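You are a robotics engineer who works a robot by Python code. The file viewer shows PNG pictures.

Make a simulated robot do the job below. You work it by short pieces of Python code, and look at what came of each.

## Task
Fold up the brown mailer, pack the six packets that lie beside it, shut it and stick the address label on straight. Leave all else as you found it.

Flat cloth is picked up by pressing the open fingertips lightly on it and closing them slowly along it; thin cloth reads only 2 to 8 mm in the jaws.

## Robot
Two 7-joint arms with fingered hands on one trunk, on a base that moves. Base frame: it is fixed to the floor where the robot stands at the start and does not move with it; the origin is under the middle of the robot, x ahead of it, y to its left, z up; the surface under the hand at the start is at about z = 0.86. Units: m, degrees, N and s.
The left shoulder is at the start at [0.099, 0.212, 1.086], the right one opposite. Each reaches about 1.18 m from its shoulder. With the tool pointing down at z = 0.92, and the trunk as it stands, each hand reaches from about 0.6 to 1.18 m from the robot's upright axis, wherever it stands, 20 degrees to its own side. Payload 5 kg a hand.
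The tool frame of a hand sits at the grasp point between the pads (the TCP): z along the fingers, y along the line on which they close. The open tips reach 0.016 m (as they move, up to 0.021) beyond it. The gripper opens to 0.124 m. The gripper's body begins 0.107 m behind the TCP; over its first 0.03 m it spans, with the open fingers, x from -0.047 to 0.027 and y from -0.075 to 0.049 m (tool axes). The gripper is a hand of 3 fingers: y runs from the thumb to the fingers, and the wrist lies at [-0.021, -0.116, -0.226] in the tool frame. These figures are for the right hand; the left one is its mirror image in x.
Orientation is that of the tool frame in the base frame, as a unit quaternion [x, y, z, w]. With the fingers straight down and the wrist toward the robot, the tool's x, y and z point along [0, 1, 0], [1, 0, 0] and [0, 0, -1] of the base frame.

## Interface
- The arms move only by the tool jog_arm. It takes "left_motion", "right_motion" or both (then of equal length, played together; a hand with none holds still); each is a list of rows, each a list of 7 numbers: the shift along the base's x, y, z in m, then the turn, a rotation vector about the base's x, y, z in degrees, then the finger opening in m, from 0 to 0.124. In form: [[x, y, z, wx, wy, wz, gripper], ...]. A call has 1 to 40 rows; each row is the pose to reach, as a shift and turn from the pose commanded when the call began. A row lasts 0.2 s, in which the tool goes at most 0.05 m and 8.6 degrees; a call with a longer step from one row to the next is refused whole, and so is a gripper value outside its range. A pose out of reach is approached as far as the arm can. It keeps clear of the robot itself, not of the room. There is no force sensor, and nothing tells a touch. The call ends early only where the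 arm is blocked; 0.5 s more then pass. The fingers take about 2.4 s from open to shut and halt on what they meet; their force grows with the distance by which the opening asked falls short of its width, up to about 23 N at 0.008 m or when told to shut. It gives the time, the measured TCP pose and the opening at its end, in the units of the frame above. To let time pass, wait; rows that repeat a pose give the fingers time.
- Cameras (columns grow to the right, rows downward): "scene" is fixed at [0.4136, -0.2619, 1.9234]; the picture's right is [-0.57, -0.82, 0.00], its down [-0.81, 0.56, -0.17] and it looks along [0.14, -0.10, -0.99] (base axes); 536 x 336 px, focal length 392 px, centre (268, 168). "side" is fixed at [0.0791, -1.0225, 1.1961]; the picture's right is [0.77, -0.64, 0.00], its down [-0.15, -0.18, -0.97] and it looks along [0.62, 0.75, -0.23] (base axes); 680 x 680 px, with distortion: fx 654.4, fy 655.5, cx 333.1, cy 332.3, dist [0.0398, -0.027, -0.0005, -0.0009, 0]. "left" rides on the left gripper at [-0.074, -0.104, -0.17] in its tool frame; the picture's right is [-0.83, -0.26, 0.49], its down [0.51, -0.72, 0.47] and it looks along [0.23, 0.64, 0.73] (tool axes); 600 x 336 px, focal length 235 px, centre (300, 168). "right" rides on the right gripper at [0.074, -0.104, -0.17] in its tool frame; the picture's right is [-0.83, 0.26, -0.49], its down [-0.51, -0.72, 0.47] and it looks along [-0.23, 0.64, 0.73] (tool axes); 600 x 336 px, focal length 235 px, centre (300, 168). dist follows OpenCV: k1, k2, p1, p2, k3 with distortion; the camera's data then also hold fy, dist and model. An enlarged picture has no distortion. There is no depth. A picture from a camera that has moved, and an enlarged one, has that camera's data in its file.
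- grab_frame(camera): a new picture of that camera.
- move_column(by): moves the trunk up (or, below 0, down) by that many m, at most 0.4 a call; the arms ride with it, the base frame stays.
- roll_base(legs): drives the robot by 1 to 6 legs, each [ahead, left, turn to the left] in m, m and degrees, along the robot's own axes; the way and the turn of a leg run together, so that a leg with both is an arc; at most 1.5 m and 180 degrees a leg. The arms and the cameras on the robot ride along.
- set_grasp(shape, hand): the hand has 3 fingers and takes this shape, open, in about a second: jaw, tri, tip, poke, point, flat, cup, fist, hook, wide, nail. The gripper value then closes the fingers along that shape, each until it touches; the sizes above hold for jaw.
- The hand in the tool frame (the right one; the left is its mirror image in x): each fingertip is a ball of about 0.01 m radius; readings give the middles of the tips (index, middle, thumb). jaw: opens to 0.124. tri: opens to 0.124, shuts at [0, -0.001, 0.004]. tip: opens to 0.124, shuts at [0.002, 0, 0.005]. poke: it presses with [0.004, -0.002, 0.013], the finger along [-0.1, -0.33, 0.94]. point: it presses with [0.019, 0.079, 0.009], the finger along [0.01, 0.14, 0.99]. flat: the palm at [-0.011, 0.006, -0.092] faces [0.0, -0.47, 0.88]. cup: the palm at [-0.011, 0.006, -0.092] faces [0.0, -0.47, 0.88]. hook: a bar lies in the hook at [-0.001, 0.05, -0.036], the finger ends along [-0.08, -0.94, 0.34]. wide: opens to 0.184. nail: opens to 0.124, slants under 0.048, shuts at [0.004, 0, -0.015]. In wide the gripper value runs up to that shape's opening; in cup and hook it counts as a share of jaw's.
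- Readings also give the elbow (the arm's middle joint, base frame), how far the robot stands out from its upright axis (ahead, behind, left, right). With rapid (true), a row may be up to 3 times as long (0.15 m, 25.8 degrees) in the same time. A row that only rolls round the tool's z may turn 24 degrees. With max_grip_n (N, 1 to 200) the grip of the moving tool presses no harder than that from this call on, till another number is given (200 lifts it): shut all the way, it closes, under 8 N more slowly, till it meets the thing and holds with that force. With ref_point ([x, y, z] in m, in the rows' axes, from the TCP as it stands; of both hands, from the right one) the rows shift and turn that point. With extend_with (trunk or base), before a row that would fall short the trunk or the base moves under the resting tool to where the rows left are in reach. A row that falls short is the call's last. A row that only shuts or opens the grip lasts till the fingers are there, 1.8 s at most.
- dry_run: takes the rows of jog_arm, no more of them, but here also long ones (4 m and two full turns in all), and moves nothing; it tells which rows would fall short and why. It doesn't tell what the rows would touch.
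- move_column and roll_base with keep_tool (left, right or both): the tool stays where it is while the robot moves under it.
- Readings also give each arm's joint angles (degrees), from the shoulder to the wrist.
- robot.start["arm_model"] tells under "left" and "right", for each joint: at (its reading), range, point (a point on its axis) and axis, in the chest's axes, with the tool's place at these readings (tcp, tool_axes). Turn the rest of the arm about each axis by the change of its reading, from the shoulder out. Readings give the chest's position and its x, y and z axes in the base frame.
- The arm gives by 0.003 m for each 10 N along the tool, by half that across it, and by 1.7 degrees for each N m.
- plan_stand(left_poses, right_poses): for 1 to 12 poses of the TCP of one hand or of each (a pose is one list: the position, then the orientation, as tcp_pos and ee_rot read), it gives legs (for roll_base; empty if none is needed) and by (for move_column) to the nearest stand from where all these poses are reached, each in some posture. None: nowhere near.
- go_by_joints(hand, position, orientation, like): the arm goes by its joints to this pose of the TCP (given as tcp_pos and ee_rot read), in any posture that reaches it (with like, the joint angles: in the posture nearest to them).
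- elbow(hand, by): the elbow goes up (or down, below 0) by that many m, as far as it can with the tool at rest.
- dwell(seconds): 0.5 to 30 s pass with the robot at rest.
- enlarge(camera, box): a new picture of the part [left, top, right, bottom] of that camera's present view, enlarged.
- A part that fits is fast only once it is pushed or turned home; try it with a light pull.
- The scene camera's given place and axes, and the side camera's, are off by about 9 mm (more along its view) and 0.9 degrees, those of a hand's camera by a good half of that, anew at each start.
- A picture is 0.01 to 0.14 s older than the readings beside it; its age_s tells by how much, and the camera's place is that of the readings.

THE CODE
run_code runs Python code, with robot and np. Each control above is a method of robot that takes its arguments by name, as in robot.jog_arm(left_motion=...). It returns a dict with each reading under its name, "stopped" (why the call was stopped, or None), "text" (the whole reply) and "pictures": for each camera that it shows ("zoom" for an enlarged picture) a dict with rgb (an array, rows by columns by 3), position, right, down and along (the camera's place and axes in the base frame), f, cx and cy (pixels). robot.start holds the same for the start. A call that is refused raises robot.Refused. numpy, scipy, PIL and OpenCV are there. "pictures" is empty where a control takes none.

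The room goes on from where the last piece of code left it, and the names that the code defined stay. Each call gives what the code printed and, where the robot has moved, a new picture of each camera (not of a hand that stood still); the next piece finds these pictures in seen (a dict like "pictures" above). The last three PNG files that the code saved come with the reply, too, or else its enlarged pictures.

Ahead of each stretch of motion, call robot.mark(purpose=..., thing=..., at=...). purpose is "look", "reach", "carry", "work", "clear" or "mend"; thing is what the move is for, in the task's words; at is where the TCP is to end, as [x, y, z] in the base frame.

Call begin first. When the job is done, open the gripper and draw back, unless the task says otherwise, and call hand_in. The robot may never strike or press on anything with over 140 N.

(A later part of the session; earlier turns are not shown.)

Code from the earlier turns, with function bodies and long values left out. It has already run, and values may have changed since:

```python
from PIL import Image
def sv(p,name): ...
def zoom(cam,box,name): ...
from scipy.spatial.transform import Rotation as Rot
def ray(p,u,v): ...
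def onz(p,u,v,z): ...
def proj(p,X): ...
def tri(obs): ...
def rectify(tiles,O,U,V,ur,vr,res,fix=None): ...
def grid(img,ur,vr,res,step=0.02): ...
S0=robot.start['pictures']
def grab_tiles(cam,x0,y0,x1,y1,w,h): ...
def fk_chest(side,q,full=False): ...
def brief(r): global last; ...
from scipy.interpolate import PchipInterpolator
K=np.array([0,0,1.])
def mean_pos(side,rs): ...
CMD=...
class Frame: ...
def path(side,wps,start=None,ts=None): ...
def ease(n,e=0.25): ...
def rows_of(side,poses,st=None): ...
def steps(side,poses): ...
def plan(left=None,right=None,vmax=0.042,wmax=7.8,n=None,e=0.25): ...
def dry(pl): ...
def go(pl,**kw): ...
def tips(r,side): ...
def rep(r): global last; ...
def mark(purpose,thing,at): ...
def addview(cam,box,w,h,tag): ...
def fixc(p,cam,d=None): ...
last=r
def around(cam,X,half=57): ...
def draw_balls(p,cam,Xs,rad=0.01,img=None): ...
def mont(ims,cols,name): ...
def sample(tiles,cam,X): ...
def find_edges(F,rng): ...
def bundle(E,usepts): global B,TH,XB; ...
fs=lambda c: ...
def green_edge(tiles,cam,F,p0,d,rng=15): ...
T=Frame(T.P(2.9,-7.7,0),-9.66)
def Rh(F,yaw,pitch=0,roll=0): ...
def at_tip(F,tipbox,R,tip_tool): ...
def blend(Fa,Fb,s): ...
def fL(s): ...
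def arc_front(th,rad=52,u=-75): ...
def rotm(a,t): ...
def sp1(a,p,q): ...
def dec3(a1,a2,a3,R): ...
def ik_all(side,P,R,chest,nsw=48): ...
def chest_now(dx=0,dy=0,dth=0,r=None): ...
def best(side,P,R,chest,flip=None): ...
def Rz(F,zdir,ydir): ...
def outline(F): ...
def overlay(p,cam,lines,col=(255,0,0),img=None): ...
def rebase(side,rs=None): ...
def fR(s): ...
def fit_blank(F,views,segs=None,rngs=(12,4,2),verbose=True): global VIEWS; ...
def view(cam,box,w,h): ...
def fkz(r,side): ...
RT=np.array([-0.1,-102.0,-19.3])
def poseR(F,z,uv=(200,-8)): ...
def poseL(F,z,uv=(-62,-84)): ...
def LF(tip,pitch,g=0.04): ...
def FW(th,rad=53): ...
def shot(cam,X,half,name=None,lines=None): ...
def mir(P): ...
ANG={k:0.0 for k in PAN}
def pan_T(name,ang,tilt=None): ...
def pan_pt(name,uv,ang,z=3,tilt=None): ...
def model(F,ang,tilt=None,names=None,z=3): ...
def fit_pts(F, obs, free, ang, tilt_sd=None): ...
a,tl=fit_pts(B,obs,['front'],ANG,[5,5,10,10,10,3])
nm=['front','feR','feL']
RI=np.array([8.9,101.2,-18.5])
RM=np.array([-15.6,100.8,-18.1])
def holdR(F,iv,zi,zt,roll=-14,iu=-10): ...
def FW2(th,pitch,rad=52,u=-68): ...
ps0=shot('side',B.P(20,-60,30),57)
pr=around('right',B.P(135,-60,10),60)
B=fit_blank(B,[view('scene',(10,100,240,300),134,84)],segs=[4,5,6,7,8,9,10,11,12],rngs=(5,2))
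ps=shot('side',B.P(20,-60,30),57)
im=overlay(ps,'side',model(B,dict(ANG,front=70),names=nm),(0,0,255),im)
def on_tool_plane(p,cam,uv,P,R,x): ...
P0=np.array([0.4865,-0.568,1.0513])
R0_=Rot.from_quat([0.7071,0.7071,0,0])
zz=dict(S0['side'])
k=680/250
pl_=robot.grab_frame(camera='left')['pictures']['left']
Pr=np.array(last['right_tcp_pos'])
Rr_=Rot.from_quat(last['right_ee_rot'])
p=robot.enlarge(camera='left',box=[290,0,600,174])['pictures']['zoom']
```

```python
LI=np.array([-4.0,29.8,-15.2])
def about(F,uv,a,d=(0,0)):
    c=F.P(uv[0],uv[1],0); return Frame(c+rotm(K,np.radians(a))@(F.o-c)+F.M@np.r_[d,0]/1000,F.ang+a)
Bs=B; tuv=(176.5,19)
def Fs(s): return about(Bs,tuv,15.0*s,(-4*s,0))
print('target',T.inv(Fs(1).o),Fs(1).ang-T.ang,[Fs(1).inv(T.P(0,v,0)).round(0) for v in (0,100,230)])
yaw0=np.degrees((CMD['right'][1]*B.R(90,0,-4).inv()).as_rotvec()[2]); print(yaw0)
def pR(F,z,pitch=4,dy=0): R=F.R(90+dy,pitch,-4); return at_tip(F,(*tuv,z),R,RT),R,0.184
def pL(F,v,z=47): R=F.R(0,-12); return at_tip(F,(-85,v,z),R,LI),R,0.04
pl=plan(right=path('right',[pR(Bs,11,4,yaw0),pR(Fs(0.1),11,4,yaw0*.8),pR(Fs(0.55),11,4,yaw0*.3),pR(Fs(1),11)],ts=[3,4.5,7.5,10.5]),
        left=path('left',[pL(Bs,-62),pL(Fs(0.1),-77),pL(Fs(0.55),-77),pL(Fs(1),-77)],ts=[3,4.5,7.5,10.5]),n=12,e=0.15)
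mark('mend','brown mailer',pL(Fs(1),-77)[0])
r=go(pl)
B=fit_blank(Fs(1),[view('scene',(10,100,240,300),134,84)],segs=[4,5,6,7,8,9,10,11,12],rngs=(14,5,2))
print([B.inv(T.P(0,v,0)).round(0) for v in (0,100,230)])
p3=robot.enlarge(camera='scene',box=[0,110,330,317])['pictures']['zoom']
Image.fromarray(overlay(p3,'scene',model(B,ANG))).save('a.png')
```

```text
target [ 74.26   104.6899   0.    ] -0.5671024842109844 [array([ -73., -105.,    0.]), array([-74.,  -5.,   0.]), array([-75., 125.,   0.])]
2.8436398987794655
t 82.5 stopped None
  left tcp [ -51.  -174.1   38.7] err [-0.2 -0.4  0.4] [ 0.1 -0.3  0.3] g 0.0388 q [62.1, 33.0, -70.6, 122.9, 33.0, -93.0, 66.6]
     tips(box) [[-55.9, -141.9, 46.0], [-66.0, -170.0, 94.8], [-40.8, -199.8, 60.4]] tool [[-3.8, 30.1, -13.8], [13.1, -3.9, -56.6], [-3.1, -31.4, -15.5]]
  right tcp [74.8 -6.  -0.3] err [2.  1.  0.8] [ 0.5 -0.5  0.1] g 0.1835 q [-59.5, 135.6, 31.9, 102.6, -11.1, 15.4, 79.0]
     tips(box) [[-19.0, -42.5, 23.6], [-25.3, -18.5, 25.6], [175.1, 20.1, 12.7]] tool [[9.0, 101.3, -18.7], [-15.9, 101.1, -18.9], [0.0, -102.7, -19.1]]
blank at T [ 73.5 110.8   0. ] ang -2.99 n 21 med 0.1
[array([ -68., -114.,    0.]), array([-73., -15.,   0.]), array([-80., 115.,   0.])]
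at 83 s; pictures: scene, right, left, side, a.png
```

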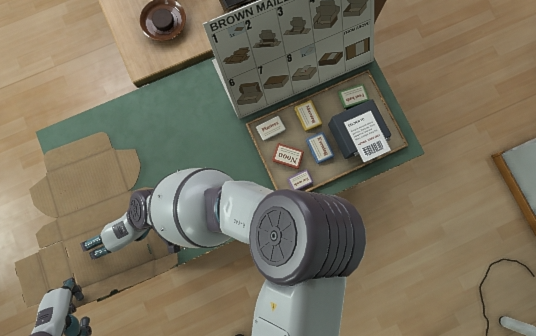

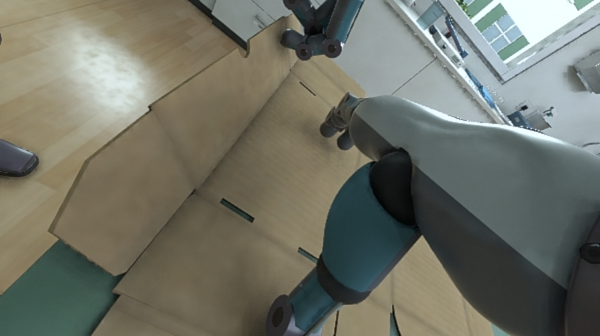

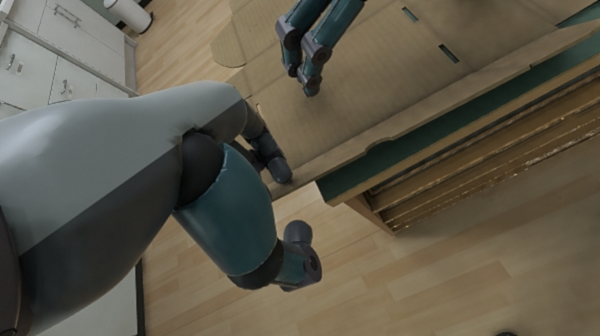

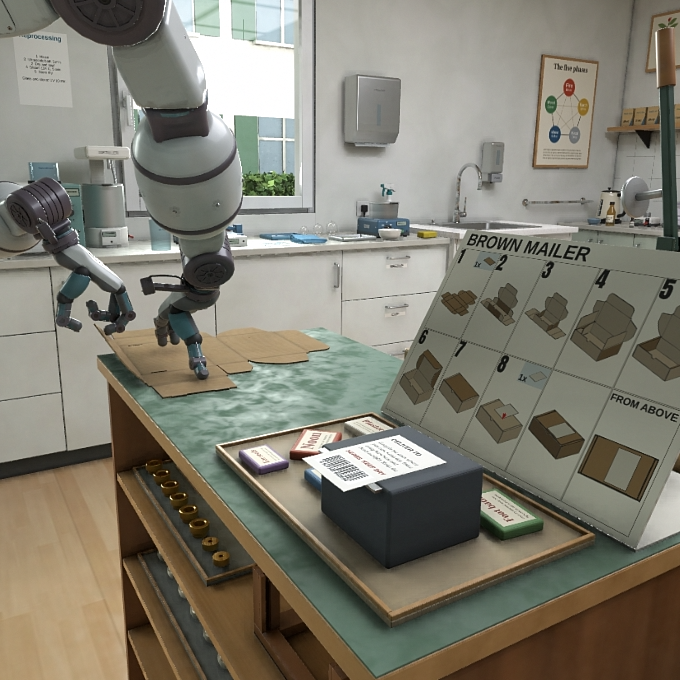

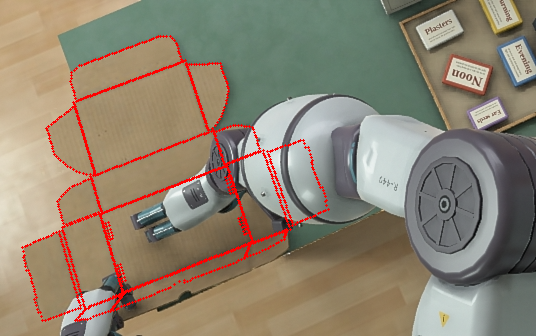

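```python
print(B.inv(tips(last,'left')).round(1),B.inv(tips(last,'right')).round(1))
hp=pR(Fs(1),9.0,-1.5); print(B.inv(hp[0]+hp[1].apply(np.array([RI,RM,RT])/1000)).round(1))
R1=B.R(-8,0)
pl=plan(right=path('right',[hp,hp],ts=[4,8]),left=path('left',[(at_tip(B,(-88,-66,56),B.R(0,-10),LI),B.R(0,-10),0.04),(B.P(-125,-75,105),R1,0.04)],ts=[3,8]),n=8)
mark('reach','back wall of the mailer',B.P(-96,110,55))
r=go(pl)
r=robot.set_grasp(shape='wide',hand='left'); CMD['left'][2]=0.184; rep(r)
# hand geometry (left hand; tool mm) against the opening
GT={0.04:[(-8.4,30,5.6),(14.9,29.5,4.7),(0,-31,2.8)],0.124:[(-9,71.4,3.7),(16,71,4.8),(0,-72,2)],0.184:[(-8.9,101,-18.5),(15.6,100.8,-18),(0,-102.5,-19.5)]}
def tipsg(side,g):
    ks=sorted(GT); A_=np.array([GT[k] for k in ks],float); o=PchipInterpolator(ks,A_,extrapolate=True)(g)
    if side=='right': o=o*np.array([-1,1,1])
    return o
def sideR(F,psi,tau,rho,sg=1):
    ps_,t_,r_=np.radians([psi,tau,rho]); z=np.array([sg*np.cos(t_)*np.cos(ps_),-np.cos(t_)*np.sin(ps_),-np.sin(t_)])
    h=np.array([sg*np.sin(ps_),np.cos(ps_),0]); dn=np.cross(h,z)*sg
    return Rz(F,z,h*np.sin(r_)+dn*np.cos(r_))
def BWp(I,psi,tau,rho,g,k=0): R=sideR(B,psi,tau,rho); return at_tip(B,I,R,tipsg('left',g)[k]),R,g
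def showp(p,side='left'): print(B.inv(p[0]+p[1].apply(tipsg(side,p[2])/1000)).round(0).tolist(),'wrist',B.inv(p[0]+p[1].apply(np.array([21 if side=='left' else -21,-116,-226])/1000)).round(0))
def arc_back(th,rad): t=np.radians(th); return 67+rad*np.cos(t)+11.5*np.sin(t),1.5+rad*np.sin(t)-11.5*np.cos(t)
WB=[BWp((-215,110,70),8,25,45,0.15),BWp((-205,122,0),12,2,8,0.124),BWp((-180,122,-17),12,0,5,0.124),BWp((-96,121,-16),12,0,5,0.124),
    BWp((-95,*arc_back(20,54)),11,4,20,0.124),BWp((-94,*arc_back(45,54)),9,12,45,0.13),BWp((-92,*arc_back(70,54)),5,22,70,0.15),BWp((-90,*arc_back(88,54)),0,28,88,0.168)]
for p in WB: showp(p)
pl=plan(left=path('left',WB)); dry(pl)
```

```text
[[ -81.4  -87.    46. ]
 [ -97.3 -112.2   94.8]
 [ -79.3 -146.7   60.4]] [[-23.7   2.1  23.6]
 [-24.6  26.9  25.6]
 [179.3  20.9  12.7]]
[[-26.    3.3   2.3]
 [-26.6  27.7   3.6]
 [176.6  20.4   9. ]]
t 85.4 stopped None
  left tcp [-124.3  -76.3  104.3] err [ 0.7 -1.3 -0.7] [-0.2 -0.3  0.3] g 0.0393 q [65.8, 40.4, -67.7, 126.5, 33.0, -81.4, 55.8]
     tips(box) [[-116.6, -46.3, 119.2], [-138.1, -78.2, 160.8], [-124.2, -106.2, 120.2]] tool [[-3.7, 30.7, -15.0], [13.1, -3.9, -56.6], [-4.2, -29.7, -15.8]]
  right tcp [74.1 18.5 -5.5] err [-1.   1.   7.4] [0.4 2.  0.2] g 0.1838 q [-58.3, 138.8, 29.1, 102.6, -10.8, 13.5, 80.7]
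     tips(box) [[-26.4, 3.6, 13.3], [-29.6, 28.4, 15.9], [177.0, 21.2, 13.7]] tool [[9.0, 101.3, -18.7], [-16.1, 103.4, -19.3], [0.3, -102.7, -20.2]]
t 86.3 stopped None
  left tcp [-125.   -74.8  105.3] err [0.  0.2 0.3] [-0.1 -0.2  0.3] g 0.1782 q [65.8, 40.5, -67.6, 126.5, 33.0, -81.3, 55.7]
     tips(box) [[-104.4, 21.4, 122.8], [-127.7, 18.9, 118.7], [-139.4, -175.5, 123.9]] tool [[-7.5, 98.1, -17.5], [15.2, 92.5, -13.5], [0.7, -101.8, -18.5]]
  right tcp [73.6 18.6 -5.5] err [-1.5  1.   7.4] [0.3 2.1 0.4] g 0.184 q [-58.3, 138.8, 29.1, 102.6, -10.8, 13.6, 80.7]
     tips(box) [[-26.9, 3.4, 13.5], [-29.0, 28.6, 15.7], [176.6, 22.3, 12.8]] tool [[9.0, 101.3, -18.7], [-16.3, 102.3, -18.9], [-0.4, -102.8, -19.4]]
[[-215.0, 110.0, 70.0], [-224.0, 93.0, 54.0], [-186.0, -21.0, 173.0]] wrist [-388.  -30.  274.]
[[-205.0, 122.0, 0.0], [-209.0, 98.0, -3.0], [-208.0, 93.0, 141.0]] wrist [-435.  114.  189.]
[[-180.0, 122.0, -17.0], [-184.0, 97.0, -19.0], [-186.0, 101.0, 125.0]] wrist [-414.  125.  167.]
[[-96.0, 121.0, -16.0], [-100.0, 96.0, -18.0], [-102.0, 100.0, 126.0]] wrist [-330.  124.  168.]
[[-95.0, 122.0, 9.0], [-99.0, 98.0, 1.0], [-99.0, 64.0, 141.0]] wrist [-326.   73.  191.]
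[[-94.0, 113.0, 32.0], [-99.0, 96.0, 14.0], [-93.0, -0.0, 129.0]] wrist [-316.   -9.  190.]
[[-92.0, 96.0, 48.0], [-100.0, 88.0, 26.0], [-89.0, -67.0, 95.0]] wrist [-301.  -85.  169.]
[[-90.0, 80.0, 55.0], [-101.0, 79.0, 33.0], [-92.0, -107.0, 53.0]] wrist [-291. -130.  136.]
42 rows: every row is in reach
left fingertips at the last pose, as now bent (base frame): [[0.719, 0.186, 0.915], [0.714, 0.195, 0.893], [0.523, 0.231, 0.915]]
at 86 s; pictures: scene, right, left, side
```

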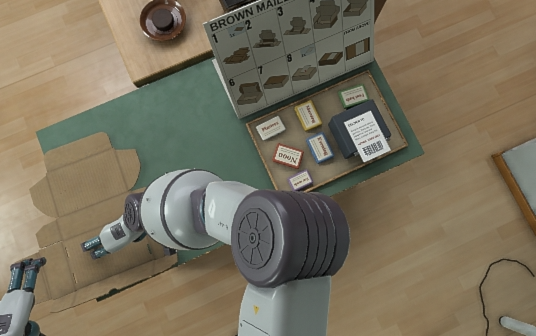

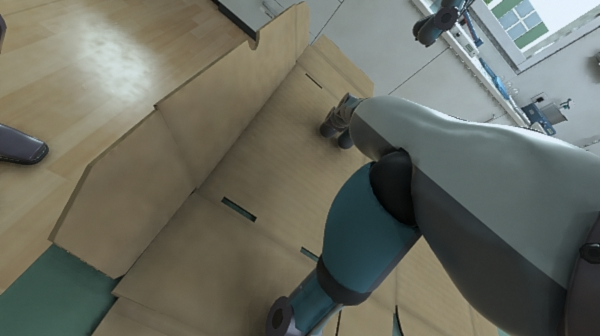

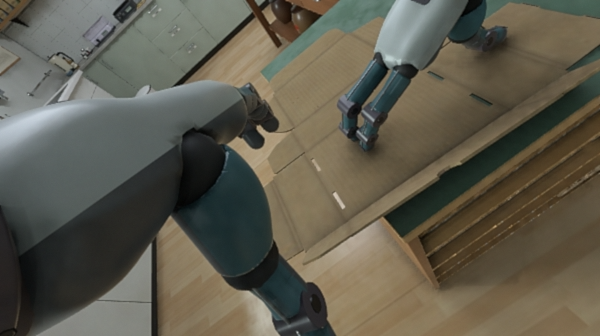

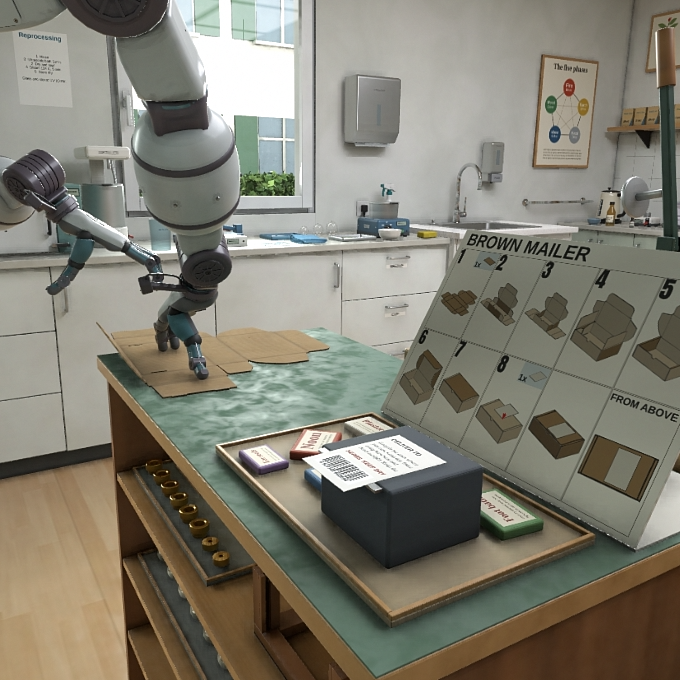

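```python
B=fit_blank(B,[view('scene',(10,100,240,300),134,84)],segs=[4,5,6,7,8,9,10,11,12],rngs=(5,2))
ps=shot('side',B.P(20,-60,30),57); p2=around('scene',B.P(0,-70,30),66)
ims=[]
for p,c_ in ((ps,'side'),(p2,'scene')):
    im=overlay(p,c_,model(B,dict(ANG,front=55),names=nm)); ims.append(overlay(p,c_,model(B,dict(ANG,front=65),names=nm),(0,0,255),im))
mont(ims,2,'a.png')
```

```text
blank at T [ 73.6 110.9   0. ] ang -2.97 n 19 med 0.06
at 86 s; pictures: a.png
```

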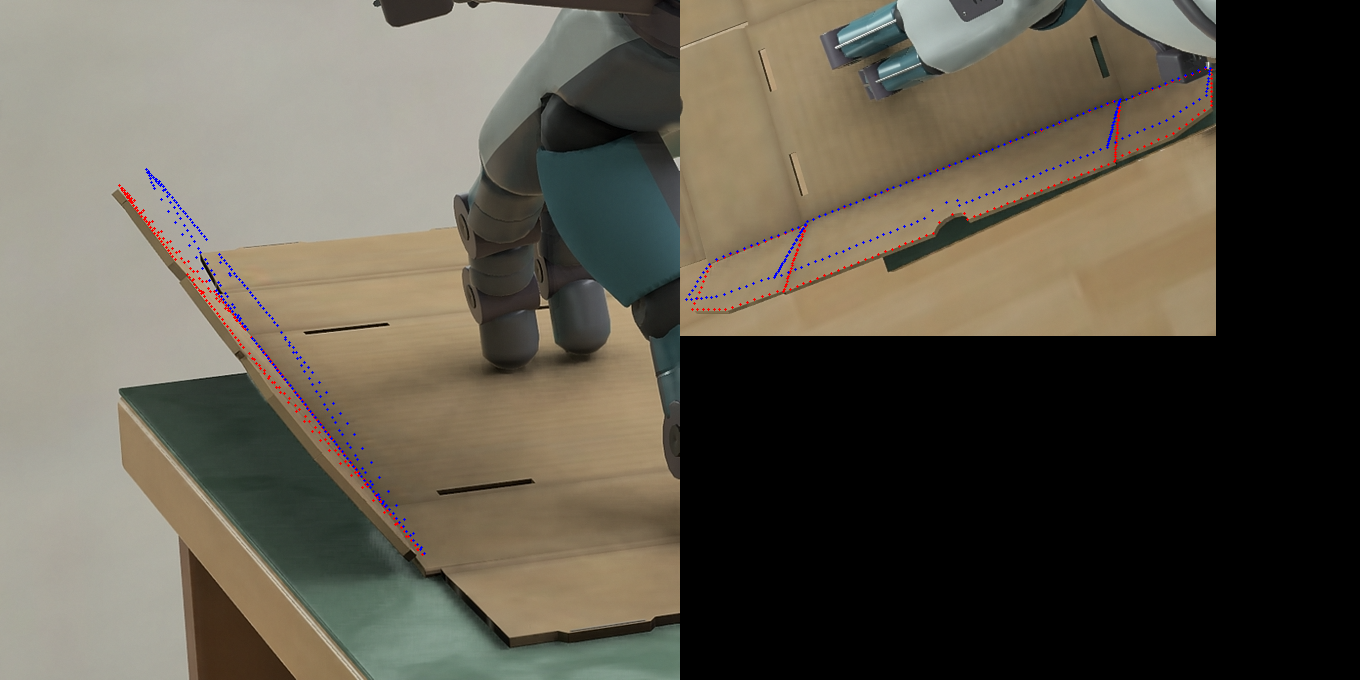

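```python
from scipy.optimize import brentq
ANG['front']=54
def holdR2(F,iv,zi,zt,roll,iu=-25,yaw=90):
    mk=lambda p:F.R(yaw,p,roll)
    p=brentq(lambda p:(mk(p).apply(RT-RI))[2]-(zt-zi),-20,20); R=mk(p); return at_tip(F,(iu,iv,zi),R,RI),R,0.184
h=holdR2(B,-20,3.5,9,-40); print(B.inv(h[0]+h[1].apply(np.array([RI,RM,RT,[74,-104,-170],[-21,-116,-226]])/1000)).round(1))
up=(CMD['right'][0]+np.array([0,0,0.014]),CMD['right'][1],0.184)
pl=plan(right=path('right',[up,holdR2(B,-20,21,21,-39),h,h],ts=[2,9,12,18]),left=path('left',WB[:3],ts=[12,16,18]))
dry(pl)
print(best('right',h[0],h[1],chest_now(),True),'|',best('right',h[0],h[1],chest_now(),False))
```

```text
[[ -25.   -20.     3.5]
 [ -24.6   -1.    18.9]
 [ 178.2  -12.9    9. ]
 [ 181.1 -166.5   76.8]
 [ 193.4 -129.7  180.7]]
29 rows: every row is in reach
left fingertips at the last pose, as now bent (base frame): [[0.782, 0.278, 0.814], [0.759, 0.284, 0.818], [0.759, 0.289, 1.013]]
right fingertips at the last pose, as now bent (base frame): [[0.599, 0.137, 0.862], [0.618, 0.134, 0.878], [0.562, -0.065, 0.868]]
 5 [-58, 142, 18, 121, -36, -39, 85] el [0.41, -0.27, 1.42] | 23 [89, 63, -115, 121, 0, -27, 24] el [0.27, -0.39, 1.26]
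at 86 s; pictures: scene, side
```

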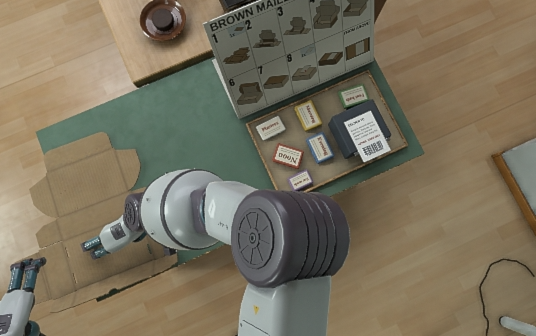

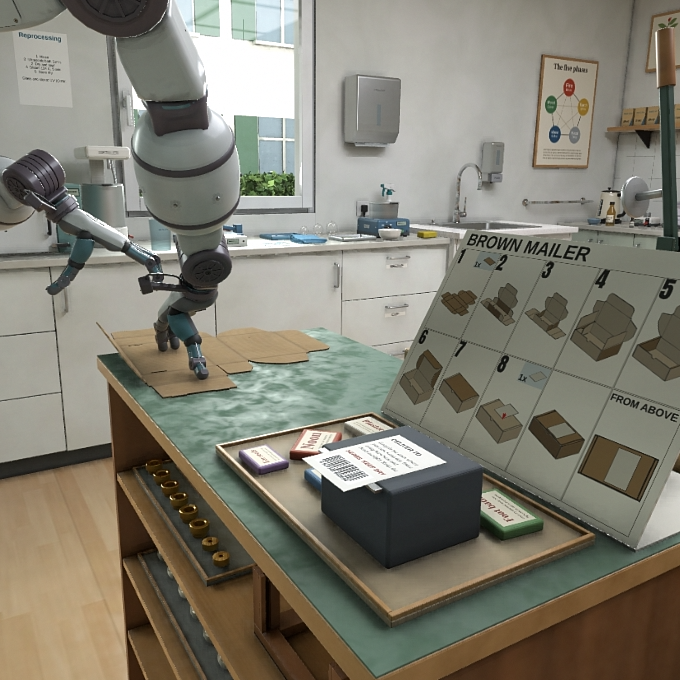

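```python
mark('reach','back wall of the mailer',WB[3][0])
r=go(pl)
B=fit_blank(B,[view('scene',(10,100,240,300),134,84)],segs=[4,5,6,7,8,9,10,11,12],rngs=(5,2))
print(B.inv(tips(last,'left')).round(1),B.inv(tips(last,'right')).round(1))
ps=shot('side',B.P(20,-20,30),75,'a.png')
```

```text
t 92.7 stopped None
  left tcp [-189.2  108.9   51.9] err [-2.4  1.  -1.4] [-0.3  0.   0.2] g 0.1244 q [66.7, 22.7, -48.0, 53.0, 101.1, -89.6, 79.3]
     tips(box) [[-181.5, 122.8, -18.1], [-186.4, 99.2, -20.7], [-189.3, 102.4, 123.6]] tool [[-9.4, 71.0, 4.6], [14.9, 71.6, 4.6], [0.4, -72.0, 1.3]]
  right tcp [74.7  1.   1.6] err [-1.4  2.   7. ] [0.1 1.2 0.4] g 0.1835 q [-63.9, 130.1, 30.6, 121.2, -29.1, -31.3, 67.9]
     tips(box) [[-26.5, -18.8, 14.5], [-26.1, 0.4, 27.7], [178.4, -10.6, 14.5]] tool [[7.8, 101.7, -20.0], [-15.4, 101.4, -17.8], [-0.3, -103.2, -20.1]]
blank at T [ 73.7 111.    0. ] ang -2.94 n 30 med 0.13
[[-181.5  122.9  -18.1]
 [-186.5   99.2  -20.7]
 [-189.3  102.5  123.6]] [[-26.6 -18.9  14.5]
 [-26.2   0.3  27.7]
 [178.3 -10.8  14.5]]
at 93 s; pictures: scene, right, left, side, a.png
```

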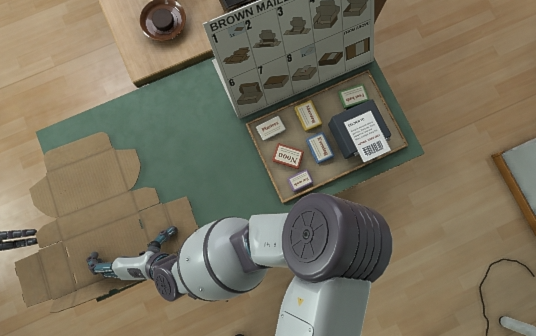

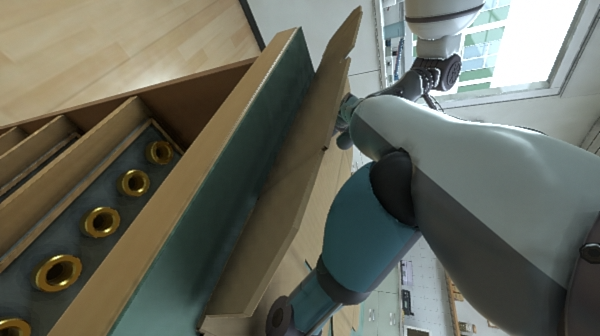

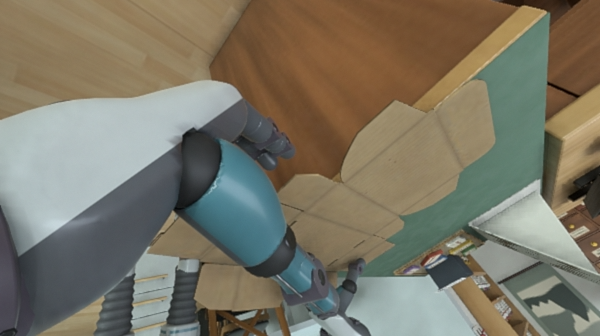

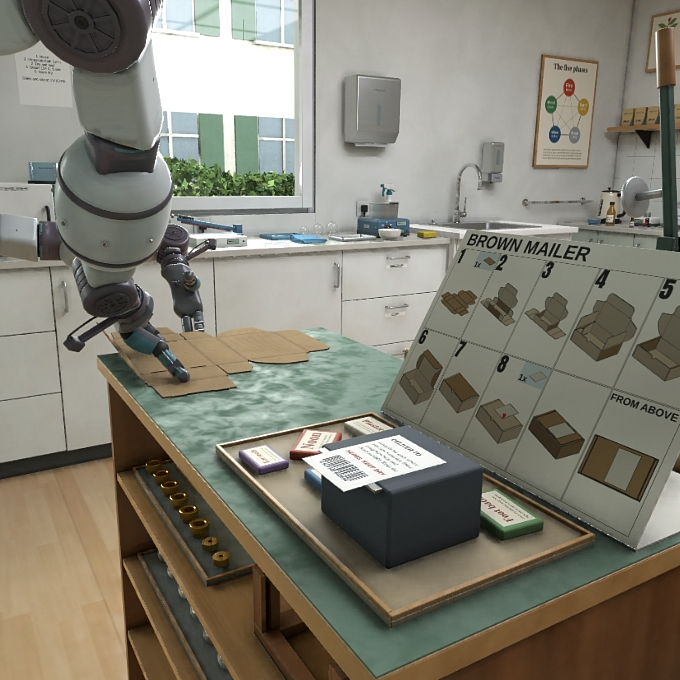

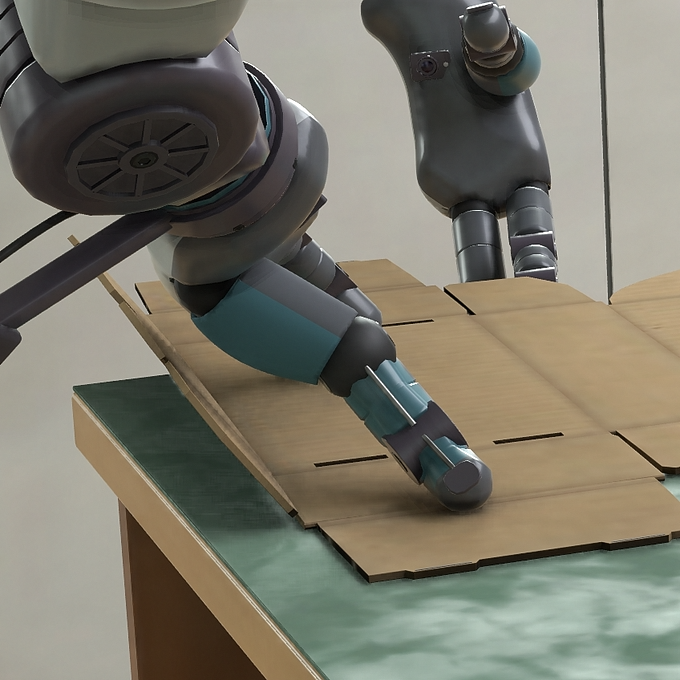

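```python
def BM(th,rad,u,psi,tau,rho,g): return BWp((u,*arc_back(th,rad)),psi,tau,rho,g,k=1)
WB=[BWp((-160,109,-18),6,0,0,0.124,1),BWp((-99,113,-17),5,0,0,0.124,1),BM(8,47,-98,5,1,2,0.124),BM(28,49,-96,5,5,14,0.12),BM(50,51,-95,4,11,35,0.11),BM(72,52,-95,3,17,56,0.10)]
WB2=[BM(95,52,-95,0,22,74,0.088),BM(118,52,-94,0,24,80,0.075),BM(140,52,-94,0,24,80,0.07)]
for p in WB+WB2: showp(p)
dry(plan(left=path('left',WB+WB2)))
pl=plan(left=path('left',WB),vmax=0.025,wmax=6.5)
mark('work','back wall of the mailer',WB2[-1][0])
r=go(pl)
ps=around('side',B.P(20,60,80),90)
Image.fromarray(overlay(ps,'side',model(B,dict(ANG,back=70)))).save('a.png')
```

```text
[[-158.0, 134.0, -18.0], [-160.0, 109.0, -18.0], [-161.0, 125.0, 125.0]] wrist [-390.  128.  169.]
[[-98.0, 138.0, -17.0], [-99.0, 113.0, -17.0], [-100.0, 129.0, 126.0]] wrist [-329.  128.  170.]
[[-97.0, 140.0, -3.0], [-98.0, 115.0, -3.0], [-97.0, 126.0, 140.0]] wrist [-326.  123.  187.]
[[-94.0, 140.0, 20.0], [-96.0, 116.0, 14.0], [-88.0, 97.0, 153.0]] wrist [-314.   85.  212.]
[[-91.0, 129.0, 47.0], [-95.0, 109.0, 33.0], [-80.0, 46.0, 146.0]] wrist [-301.   15.  219.]
[[-88.0, 108.0, 67.0], [-95.0, 94.0, 47.0], [-79.0, 3.0, 124.0]] wrist [-296.  -44.  204.]
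[[-86.0, 81.0, 76.0], [-95.0, 74.0, 54.0], [-80.0, -25.0, 97.0]] wrist [-293.  -90.  179.]
[[-84.0, 57.0, 74.0], [-94.0, 53.0, 53.0], [-83.0, -38.0, 83.0]] wrist [-295. -108.  168.]
[[-84.0, 39.0, 65.0], [-94.0, 35.0, 44.0], [-83.0, -51.0, 73.0]] wrist [-296. -124.  158.]
17 rows: every row is in reach
left fingertips at the last pose, as now bent (base frame): [[0.696, 0.18, 0.92], [0.695, 0.19, 0.898], [0.556, 0.207, 0.936]]
t 98.0 stopped None
  left tcp [-88.9  55.4  93.7] err [-0.7  1.9  0.7] [-0.1 -0.5  0.2] g 0.1006 q [50.6, 33.6, -46.5, 96.6, 77.3, -49.1, 72.0]
     tips(box) [[-89.7, 110.3, 66.6], [-96.2, 97.8, 46.2], [-78.4, 4.5, 125.0]] tool [[-8.4, 60.5, 4.4], [16.4, 61.8, 4.6], [0.3, -60.6, 3.6]]
  right tcp [75.9 -0.6  1.6] err [-0.1  0.4  7. ] [0.  1.5 0.5] g 0.1834 q [-63.9, 129.9, 30.6, 121.3, -29.3, -31.2, 68.0]
     tips(box) [[-24.6, -22.3, 14.1], [-24.8, -1.4, 28.3], [179.6, -12.1, 14.0]] tool [[9.7, 101.0, -20.4], [-15.4, 101.4, -17.8], [-0.3, -103.2, -20.1]]
at 98 s; pictures: scene, left, side, a.png
```

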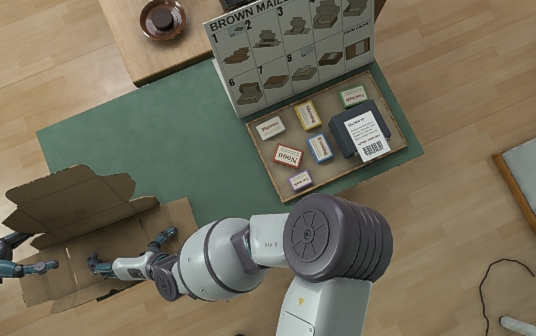

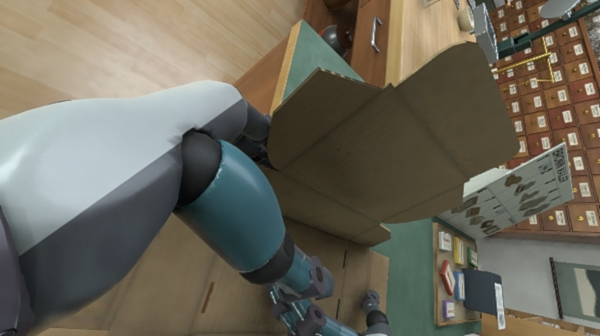

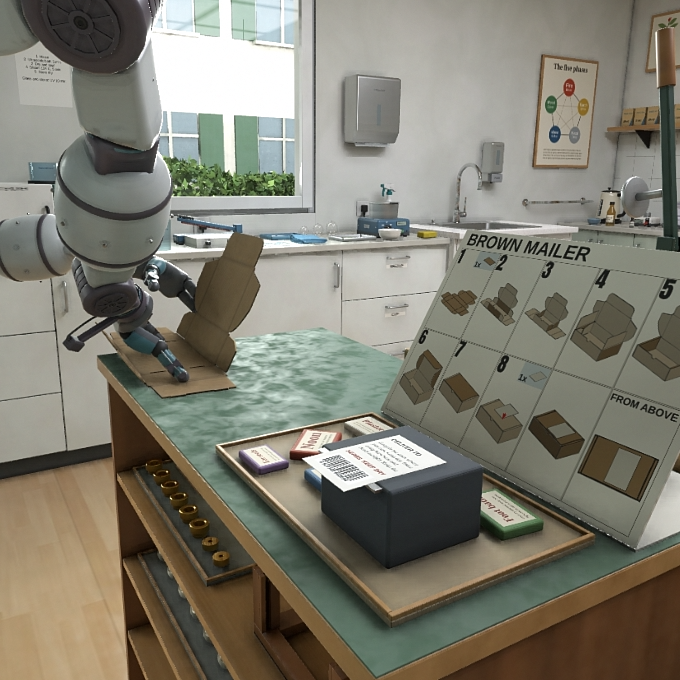

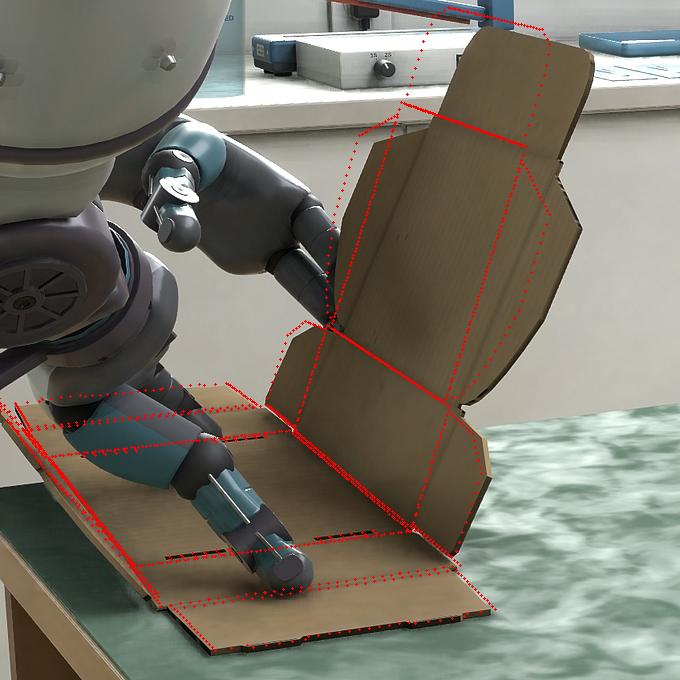

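```python
WB2=[BM(95,52,-95,0,22,74,0.088),BM(122,52,-94,0,24,80,0.075)]
r=go(plan(left=path('left',WB2),vmax=0.015,wmax=5))
ps=around('side',B.P(20,20,80),90); p2=around('scene',B.P(0,0,30),90)
mont([overlay(ps,'side',model(B,dict(ANG,back=115))),overlay(p2,'scene',model(B,dict(ANG,back=115)))],2,'a.png')
```

```text
t 99.9 stopped None
  left tcp [-89.8   7.9  78. ] err [-1.   2.   2.9] [ 0.3 -0.3  0.3] g 0.073 q [43.1, 38.2, -46.5, 104.1, 73.7, -34.1, 51.9]
     tips(box) [[-84.9, 55.4, 76.1], [-95.3, 54.4, 53.7], [-82.4, -36.8, 84.4]] tool [[-8.3, 46.8, 5.5], [16.2, 50.0, 5.0], [-1.0, -45.5, 3.9]]
  right tcp [74.9 -2.4  2.5] err [-1.1 -1.3  7.9] [0.  1.4 0.8] g 0.1834 q [-64.0, 129.9, 30.6, 121.3, -29.5, -31.1, 67.9]
     tips(box) [[-25.2, -23.1, 15.0], [-25.7, -3.8, 29.0], [178.7, -13.3, 15.1]] tool [[8.4, 100.8, -19.6], [-15.4, 101.4, -17.8], [-0.3, -103.2, -20.1]]
at 100 s; pictures: scene, left, side, a.png
```

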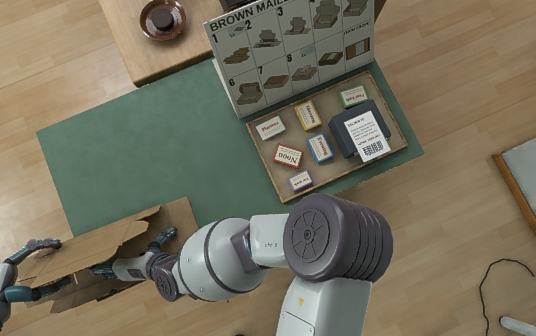

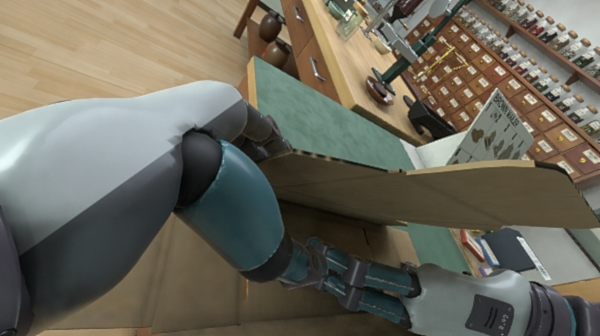

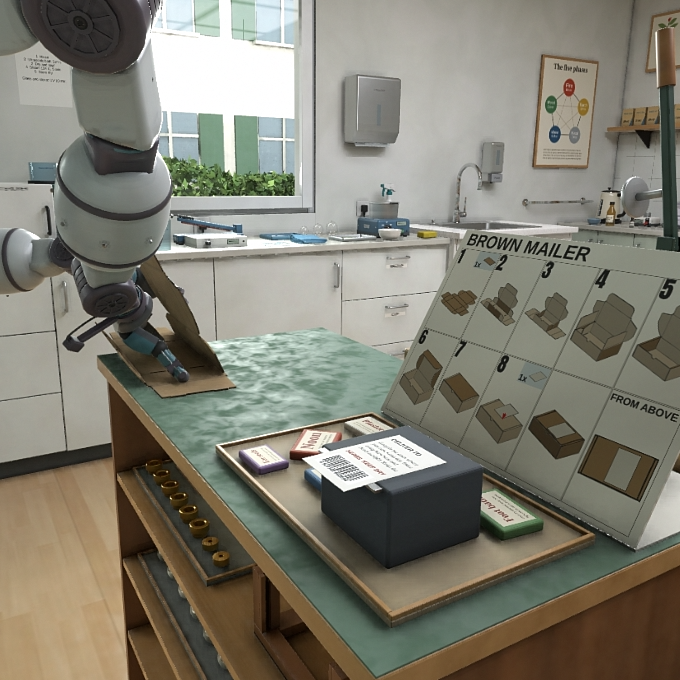

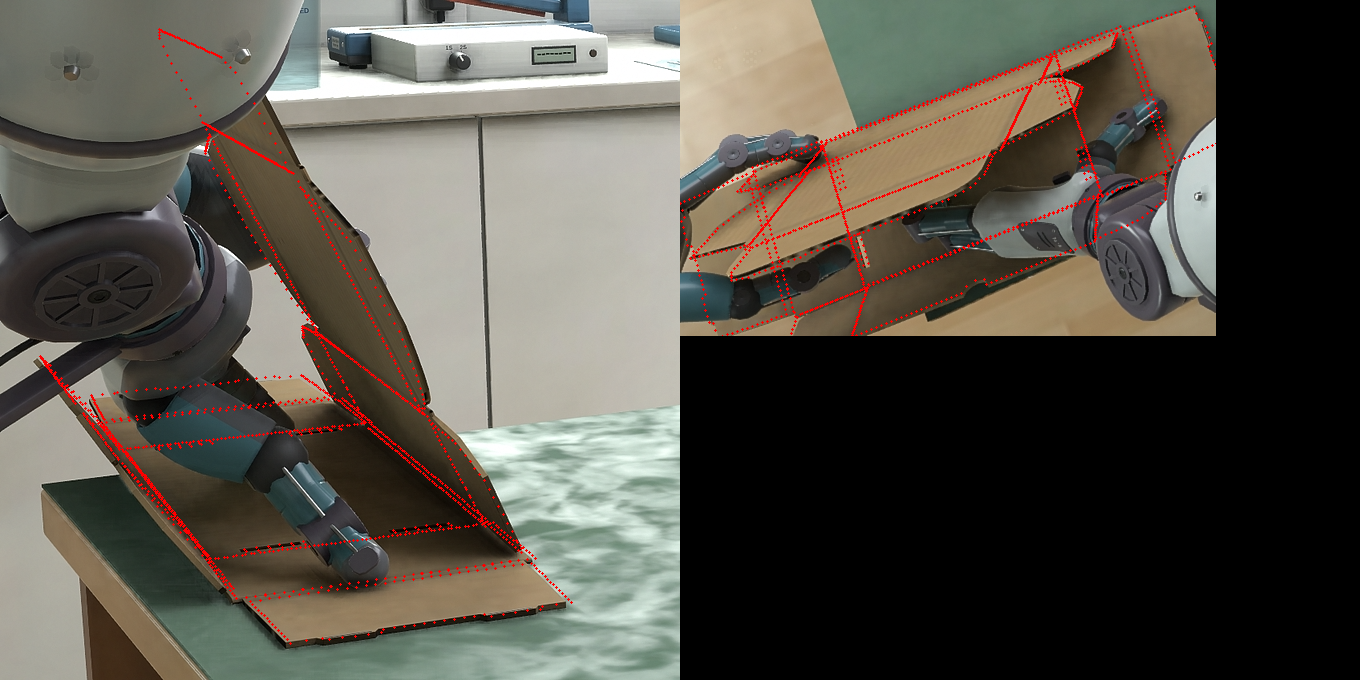

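```python
r=go(plan(left=path('left',[BM(135,53,-93,0,25,80,0.07),BM(147,54,-92,0,25,80,0.07)]),vmax=0.009))
ps=around('side',B.P(20,20,80),90); p2=around('scene',B.P(0,0,30),90)
Bq=Frame(B.P(0,-3,0),B.ang)
mont([overlay(ps,'side',model(Bq,dict(ANG,back=133))),overlay(p2,'scene',model(Bq,dict(ANG,back=133)))],2,'a.png')
```

```text
t 101.8 stopped None
  left tcp [-89.9 -10.1  66.3] err [-3.2  2.9  2.9] [ 0.7 -0.3  0.4] g 0.0729 q [41.1, 39.3, -46.5, 106.2, 70.8, -33.3, 53.3]
     tips(box) [[-85.9, 35.0, 64.9], [-95.9, 36.6, 42.8], [-82.3, -55.4, 71.5]] tool [[-7.9, 44.3, 4.7], [15.8, 50.0, 4.9], [-0.2, -46.0, 4.2]]
  right tcp [74.7 -2.3  2.6] err [-1.3 -1.3  8. ] [0.2 1.3 0.8] g 0.1836 q [-64.0, 129.9, 30.6, 121.2, -29.5, -31.0, 67.9]
     tips(box) [[-25.5, -23.0, 14.9], [-26.0, -3.7, 28.9], [178.5, -13.3, 15.3]] tool [[8.4, 100.8, -19.6], [-15.4, 101.4, -17.8], [-0.3, -103.2, -20.1]]
at 102 s; pictures: scene, left, side, a.png
```

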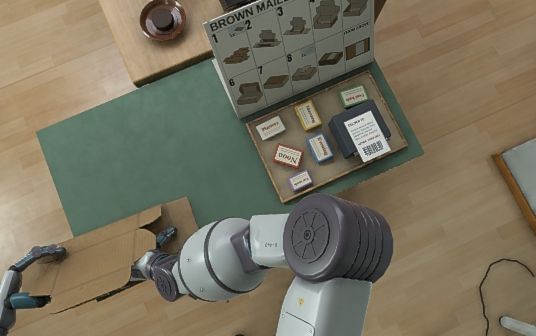

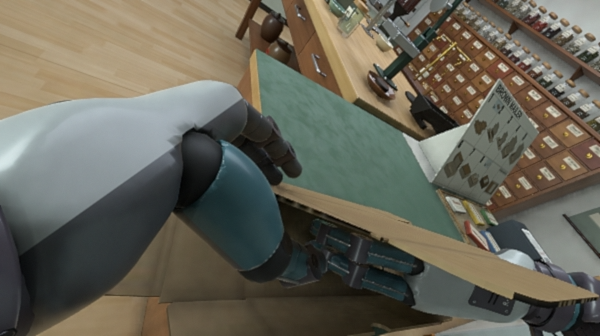

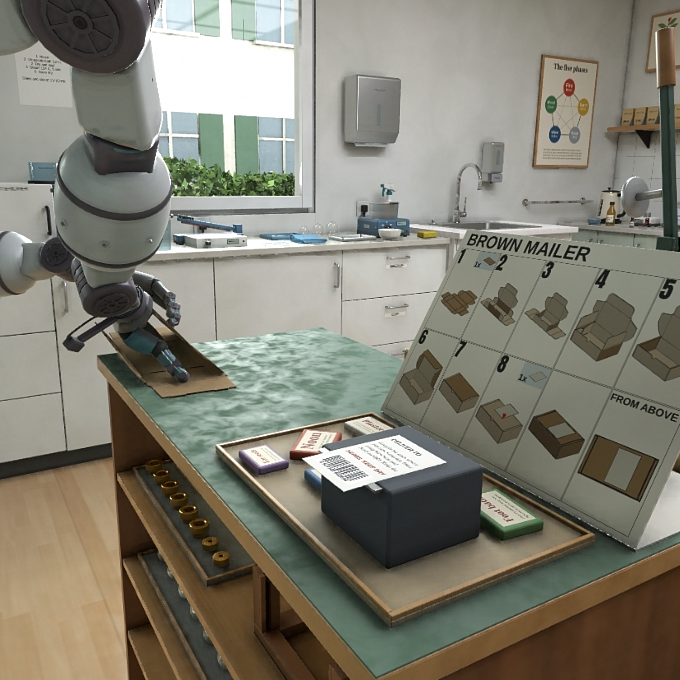

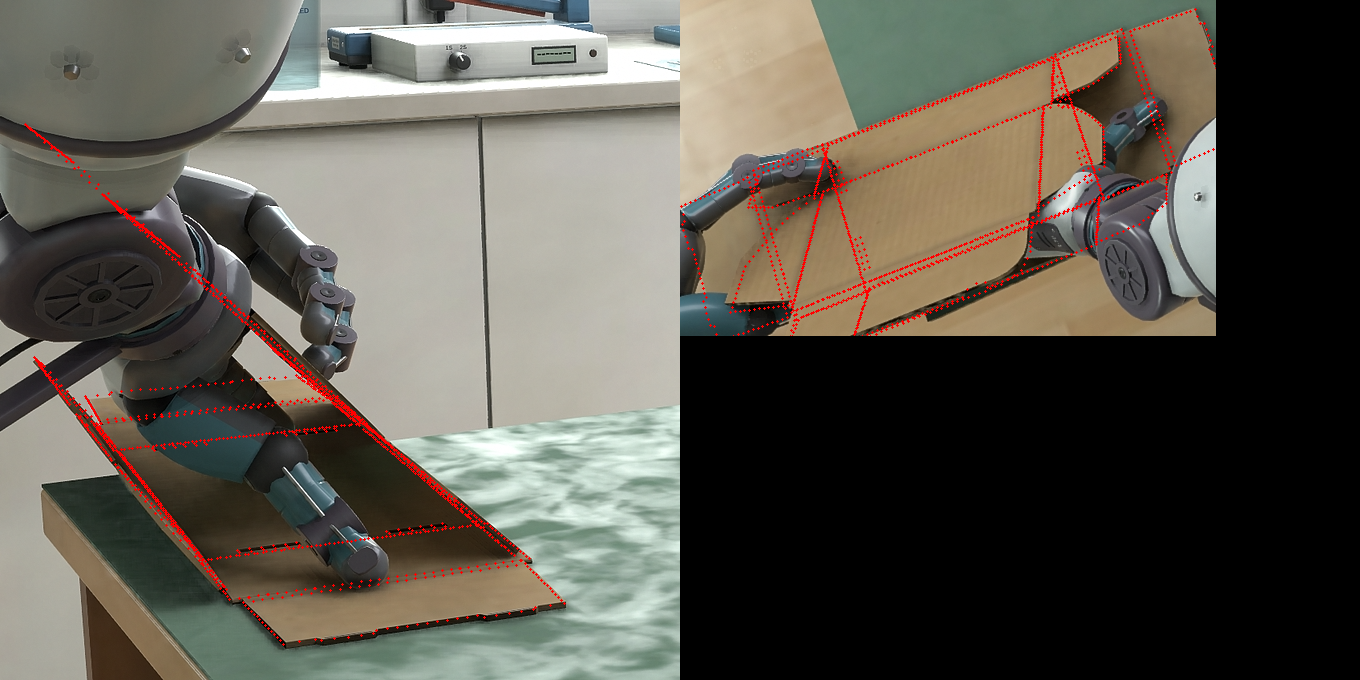

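```python
GT[0.1]=[(-8.4,60.5,4.4),(16,61,4.6),(0,-60.6,3.6)]; GT[0.07]=[(-8.2,45,5.3),(15.5,45.5,5),(0,-45.5,4)]
B=Frame(B.P(0,-3,0),B.ang)
def two(side,F,Tb,Fb,tau,psi=0,wF=(0.5,0.5)):
    # pose and opening that put the thumb ball at Tb and the finger balls' mean at Fb (box mm)
    Tb=np.array(Tb,float); Fb=np.array(Fb,float); D=np.linalg.norm(Fb-Tb); sg=1 if side=='left' else -1
    fm=lambda g:(lambda t:(wF[0]*t[0]+wF[1]*t[1],t[2]))(tipsg(side,g))
    f=lambda g:np.linalg.norm(np.subtract(*fm(g)))-D
    g=0.184 if f(0.184)<0 else (0.0 if f(0.0)>0 else brentq(f,0,0.184)); a,b=fm(g)
    t_,p_=np.radians([tau,psi]); z=np.array([sg*np.cos(t_)*np.cos(p_),-np.cos(t_)*np.sin(p_),-np.sin(t_)])
    R=Rot.align_vectors([F.M@(Fb-Tb)/D,F.M@z],[(a-b)/np.linalg.norm(a-b),[0,0,1]],weights=[1000,1])[0]
    return at_tip(F,(Tb+Fb)/2,R,(a+b)/2),R,float(g)
def earp(sd,fb,w,e,a,r,off=-10):
    sg=1 if sd=='R' else -1; s2=-1 if fb=='f' else 1
    return pan_pt(fb+'e'+sd,(sg*(106+a),s2*(67+r)),{'front':w,'back':w,fb+'e'+sd:e},off)[0]
P4=two('left',B,(-190,-101,24),(-188,98,34),30)
WL=[BM(141,54,-92,0,25,80,0.07),BM(118,53,-94,0,24,80,0.075),BM(90,52,-96,0,23,76,0.09),BM(62,50,-104,0,23,72,0.11),two('left',B,(-182,-62,52),(-184,104,42),27),P4]
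for p in WL: showp(p)
h=holdR2(B,-8,4,9,-9,iu=15)
up=(CMD['right'][0]+np.array([0,0,0.016]),CMD['right'][1],0.184)
cur=tuple(CMD['right'])
pl=plan(left=path('left',WL,ts=[1,3.5,6,8.5,13,17]),right=path('right',[cur,up,holdR2(B,-8,21,21,-10,iu=14),h],ts=[7.5,9.5,14.5,17]),n=18)
dry(pl)
```

```text
[[-82.0, 36.0, 66.0], [-92.0, 32.0, 44.0], [-80.0, -55.0, 73.0]] wrist [-292. -128.  163.]
[[-84.0, 56.0, 75.0], [-94.0, 52.0, 54.0], [-82.0, -40.0, 83.0]] wrist [-296. -110.  169.]
[[-87.0, 84.0, 75.0], [-96.0, 79.0, 53.0], [-80.0, -26.0, 93.0]] wrist [-294.  -90.  177.]
[[-95.0, 108.0, 62.0], [-104.0, 101.0, 40.0], [-84.0, -19.0, 92.0]] wrist [-296.  -73.  178.]
[[-179.0, 105.0, 53.0], [-189.0, 103.0, 31.0], [-182.0, -62.0, 52.0]] wrist [-389.  -95.  136.]
[[-182.0, 97.0, 45.0], [-194.0, 99.0, 23.0], [-190.0, -101.0, 24.0]] wrist [-381. -120.  109.]
18 rows: every row is in reach
left fingertips at the last pose, as now bent (base frame): [[0.69, 0.262, 0.888], [0.699, 0.272, 0.868], [0.603, 0.287, 0.876]]
right fingertips at the last pose, as now bent (base frame): [[0.601, 0.096, 0.863], [0.623, 0.092, 0.866], [0.564, -0.105, 0.868]]
at 102 s; pictures: scene, side
```

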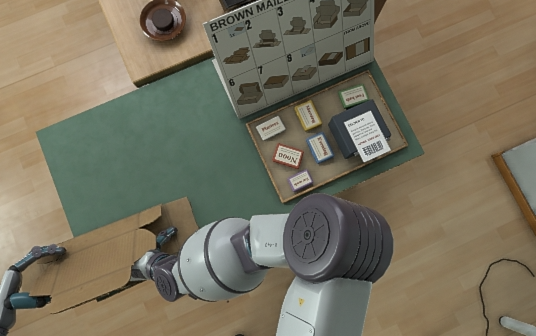

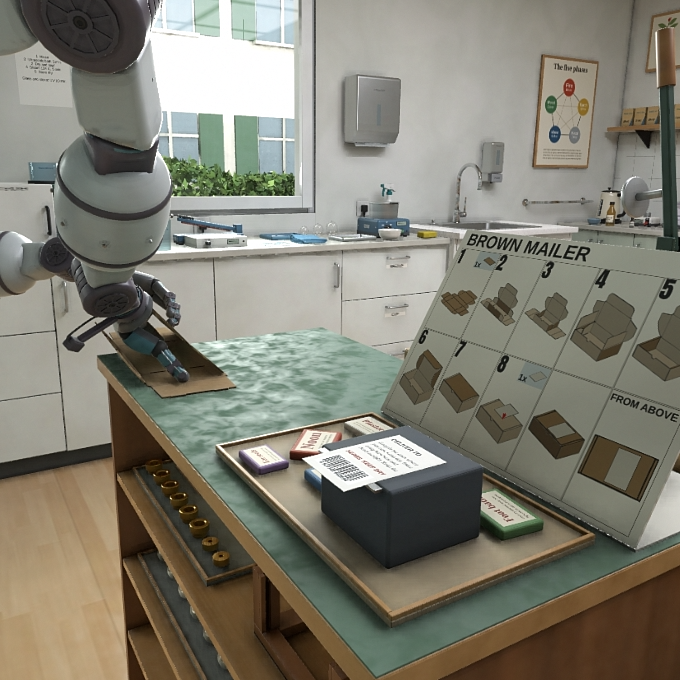

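```python
mark('reach','left ears of the mailer',P4[0])
r=go(pl)
B=fit_blank(B,[view('scene',(10,160,240,320),134,84),view('side',(110,340,260,420),114,114)],segs=[4,5,6],rngs=(6,2))
ps=around('side',B.P(20,20,80),90); p2=around('scene',B.P(0,0,30),90)
a=dict(ANG,back=66)
mont([overlay(ps,'side',model(B,a)),overlay(p2,'scene',model(B,a))],2,'a.png')
```

```text
t 105.9 stopped None
  left tcp [-174.9    0.2   22.4] err [-1.1  0.7  0.2] [-0.5 -0.   0.1] g 0.1269 q [36.8, 40.5, -39.7, 96.7, 95.4, -33.3, 11.8]
     tips(box) [[-169.1, 76.4, 33.7], [-182.9, 82.8, 14.2], [-178.3, -82.9, 19.2]] tool [[-8.3, 76.7, 1.0], [15.8, 81.8, -1.1], [-0.3, -83.2, -3.0]]
  right tcp [117.2   2.9  -5.5] err [ 0.8 -0.5  6. ] [0.3 0.9 0.4] g 0.1839 q [-55.6, 133.1, 25.7, 108.7, -12.3, 6.4, 76.6]
     tips(box) [[15.9, -8.7, 13.1], [16.4, 15.5, 16.5], [219.9, 1.5, 14.3]] tool [[8.0, 101.4, -20.0], [-16.4, 100.8, -19.4], [-1.3, -102.6, -20.0]]
Traceback (most recent call last):
  File "code57", line 4, in <module>
    B=fit_blank(B,[view('scene',(10,160,240,320),134,84),view('side',(110,340,260,420),114,114)],segs=[4,5,6],rngs=(6,2))
  File "code31", line 9, in fit_blank
    a=np.array([SEG[e[2]][1] for e in E]); t=np.array([SEG[e[2]][2]-SEG[e[2]][1] for e in E]); t/=np.linalg.norm(t,axis=1)[:,None]; n=np.c_[t[:,1],-t[:,0]]
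                                                                                                  ~~~~~~~~~~~~~~^^^^^^^^^^
numpy.exceptions.AxisError: axis 1 is out of bounds for array of dimension 1
at 106 s; pictures: scene, right, left, side, 384_zoom.png, 385_zoom.png, 386_zoom.png
```

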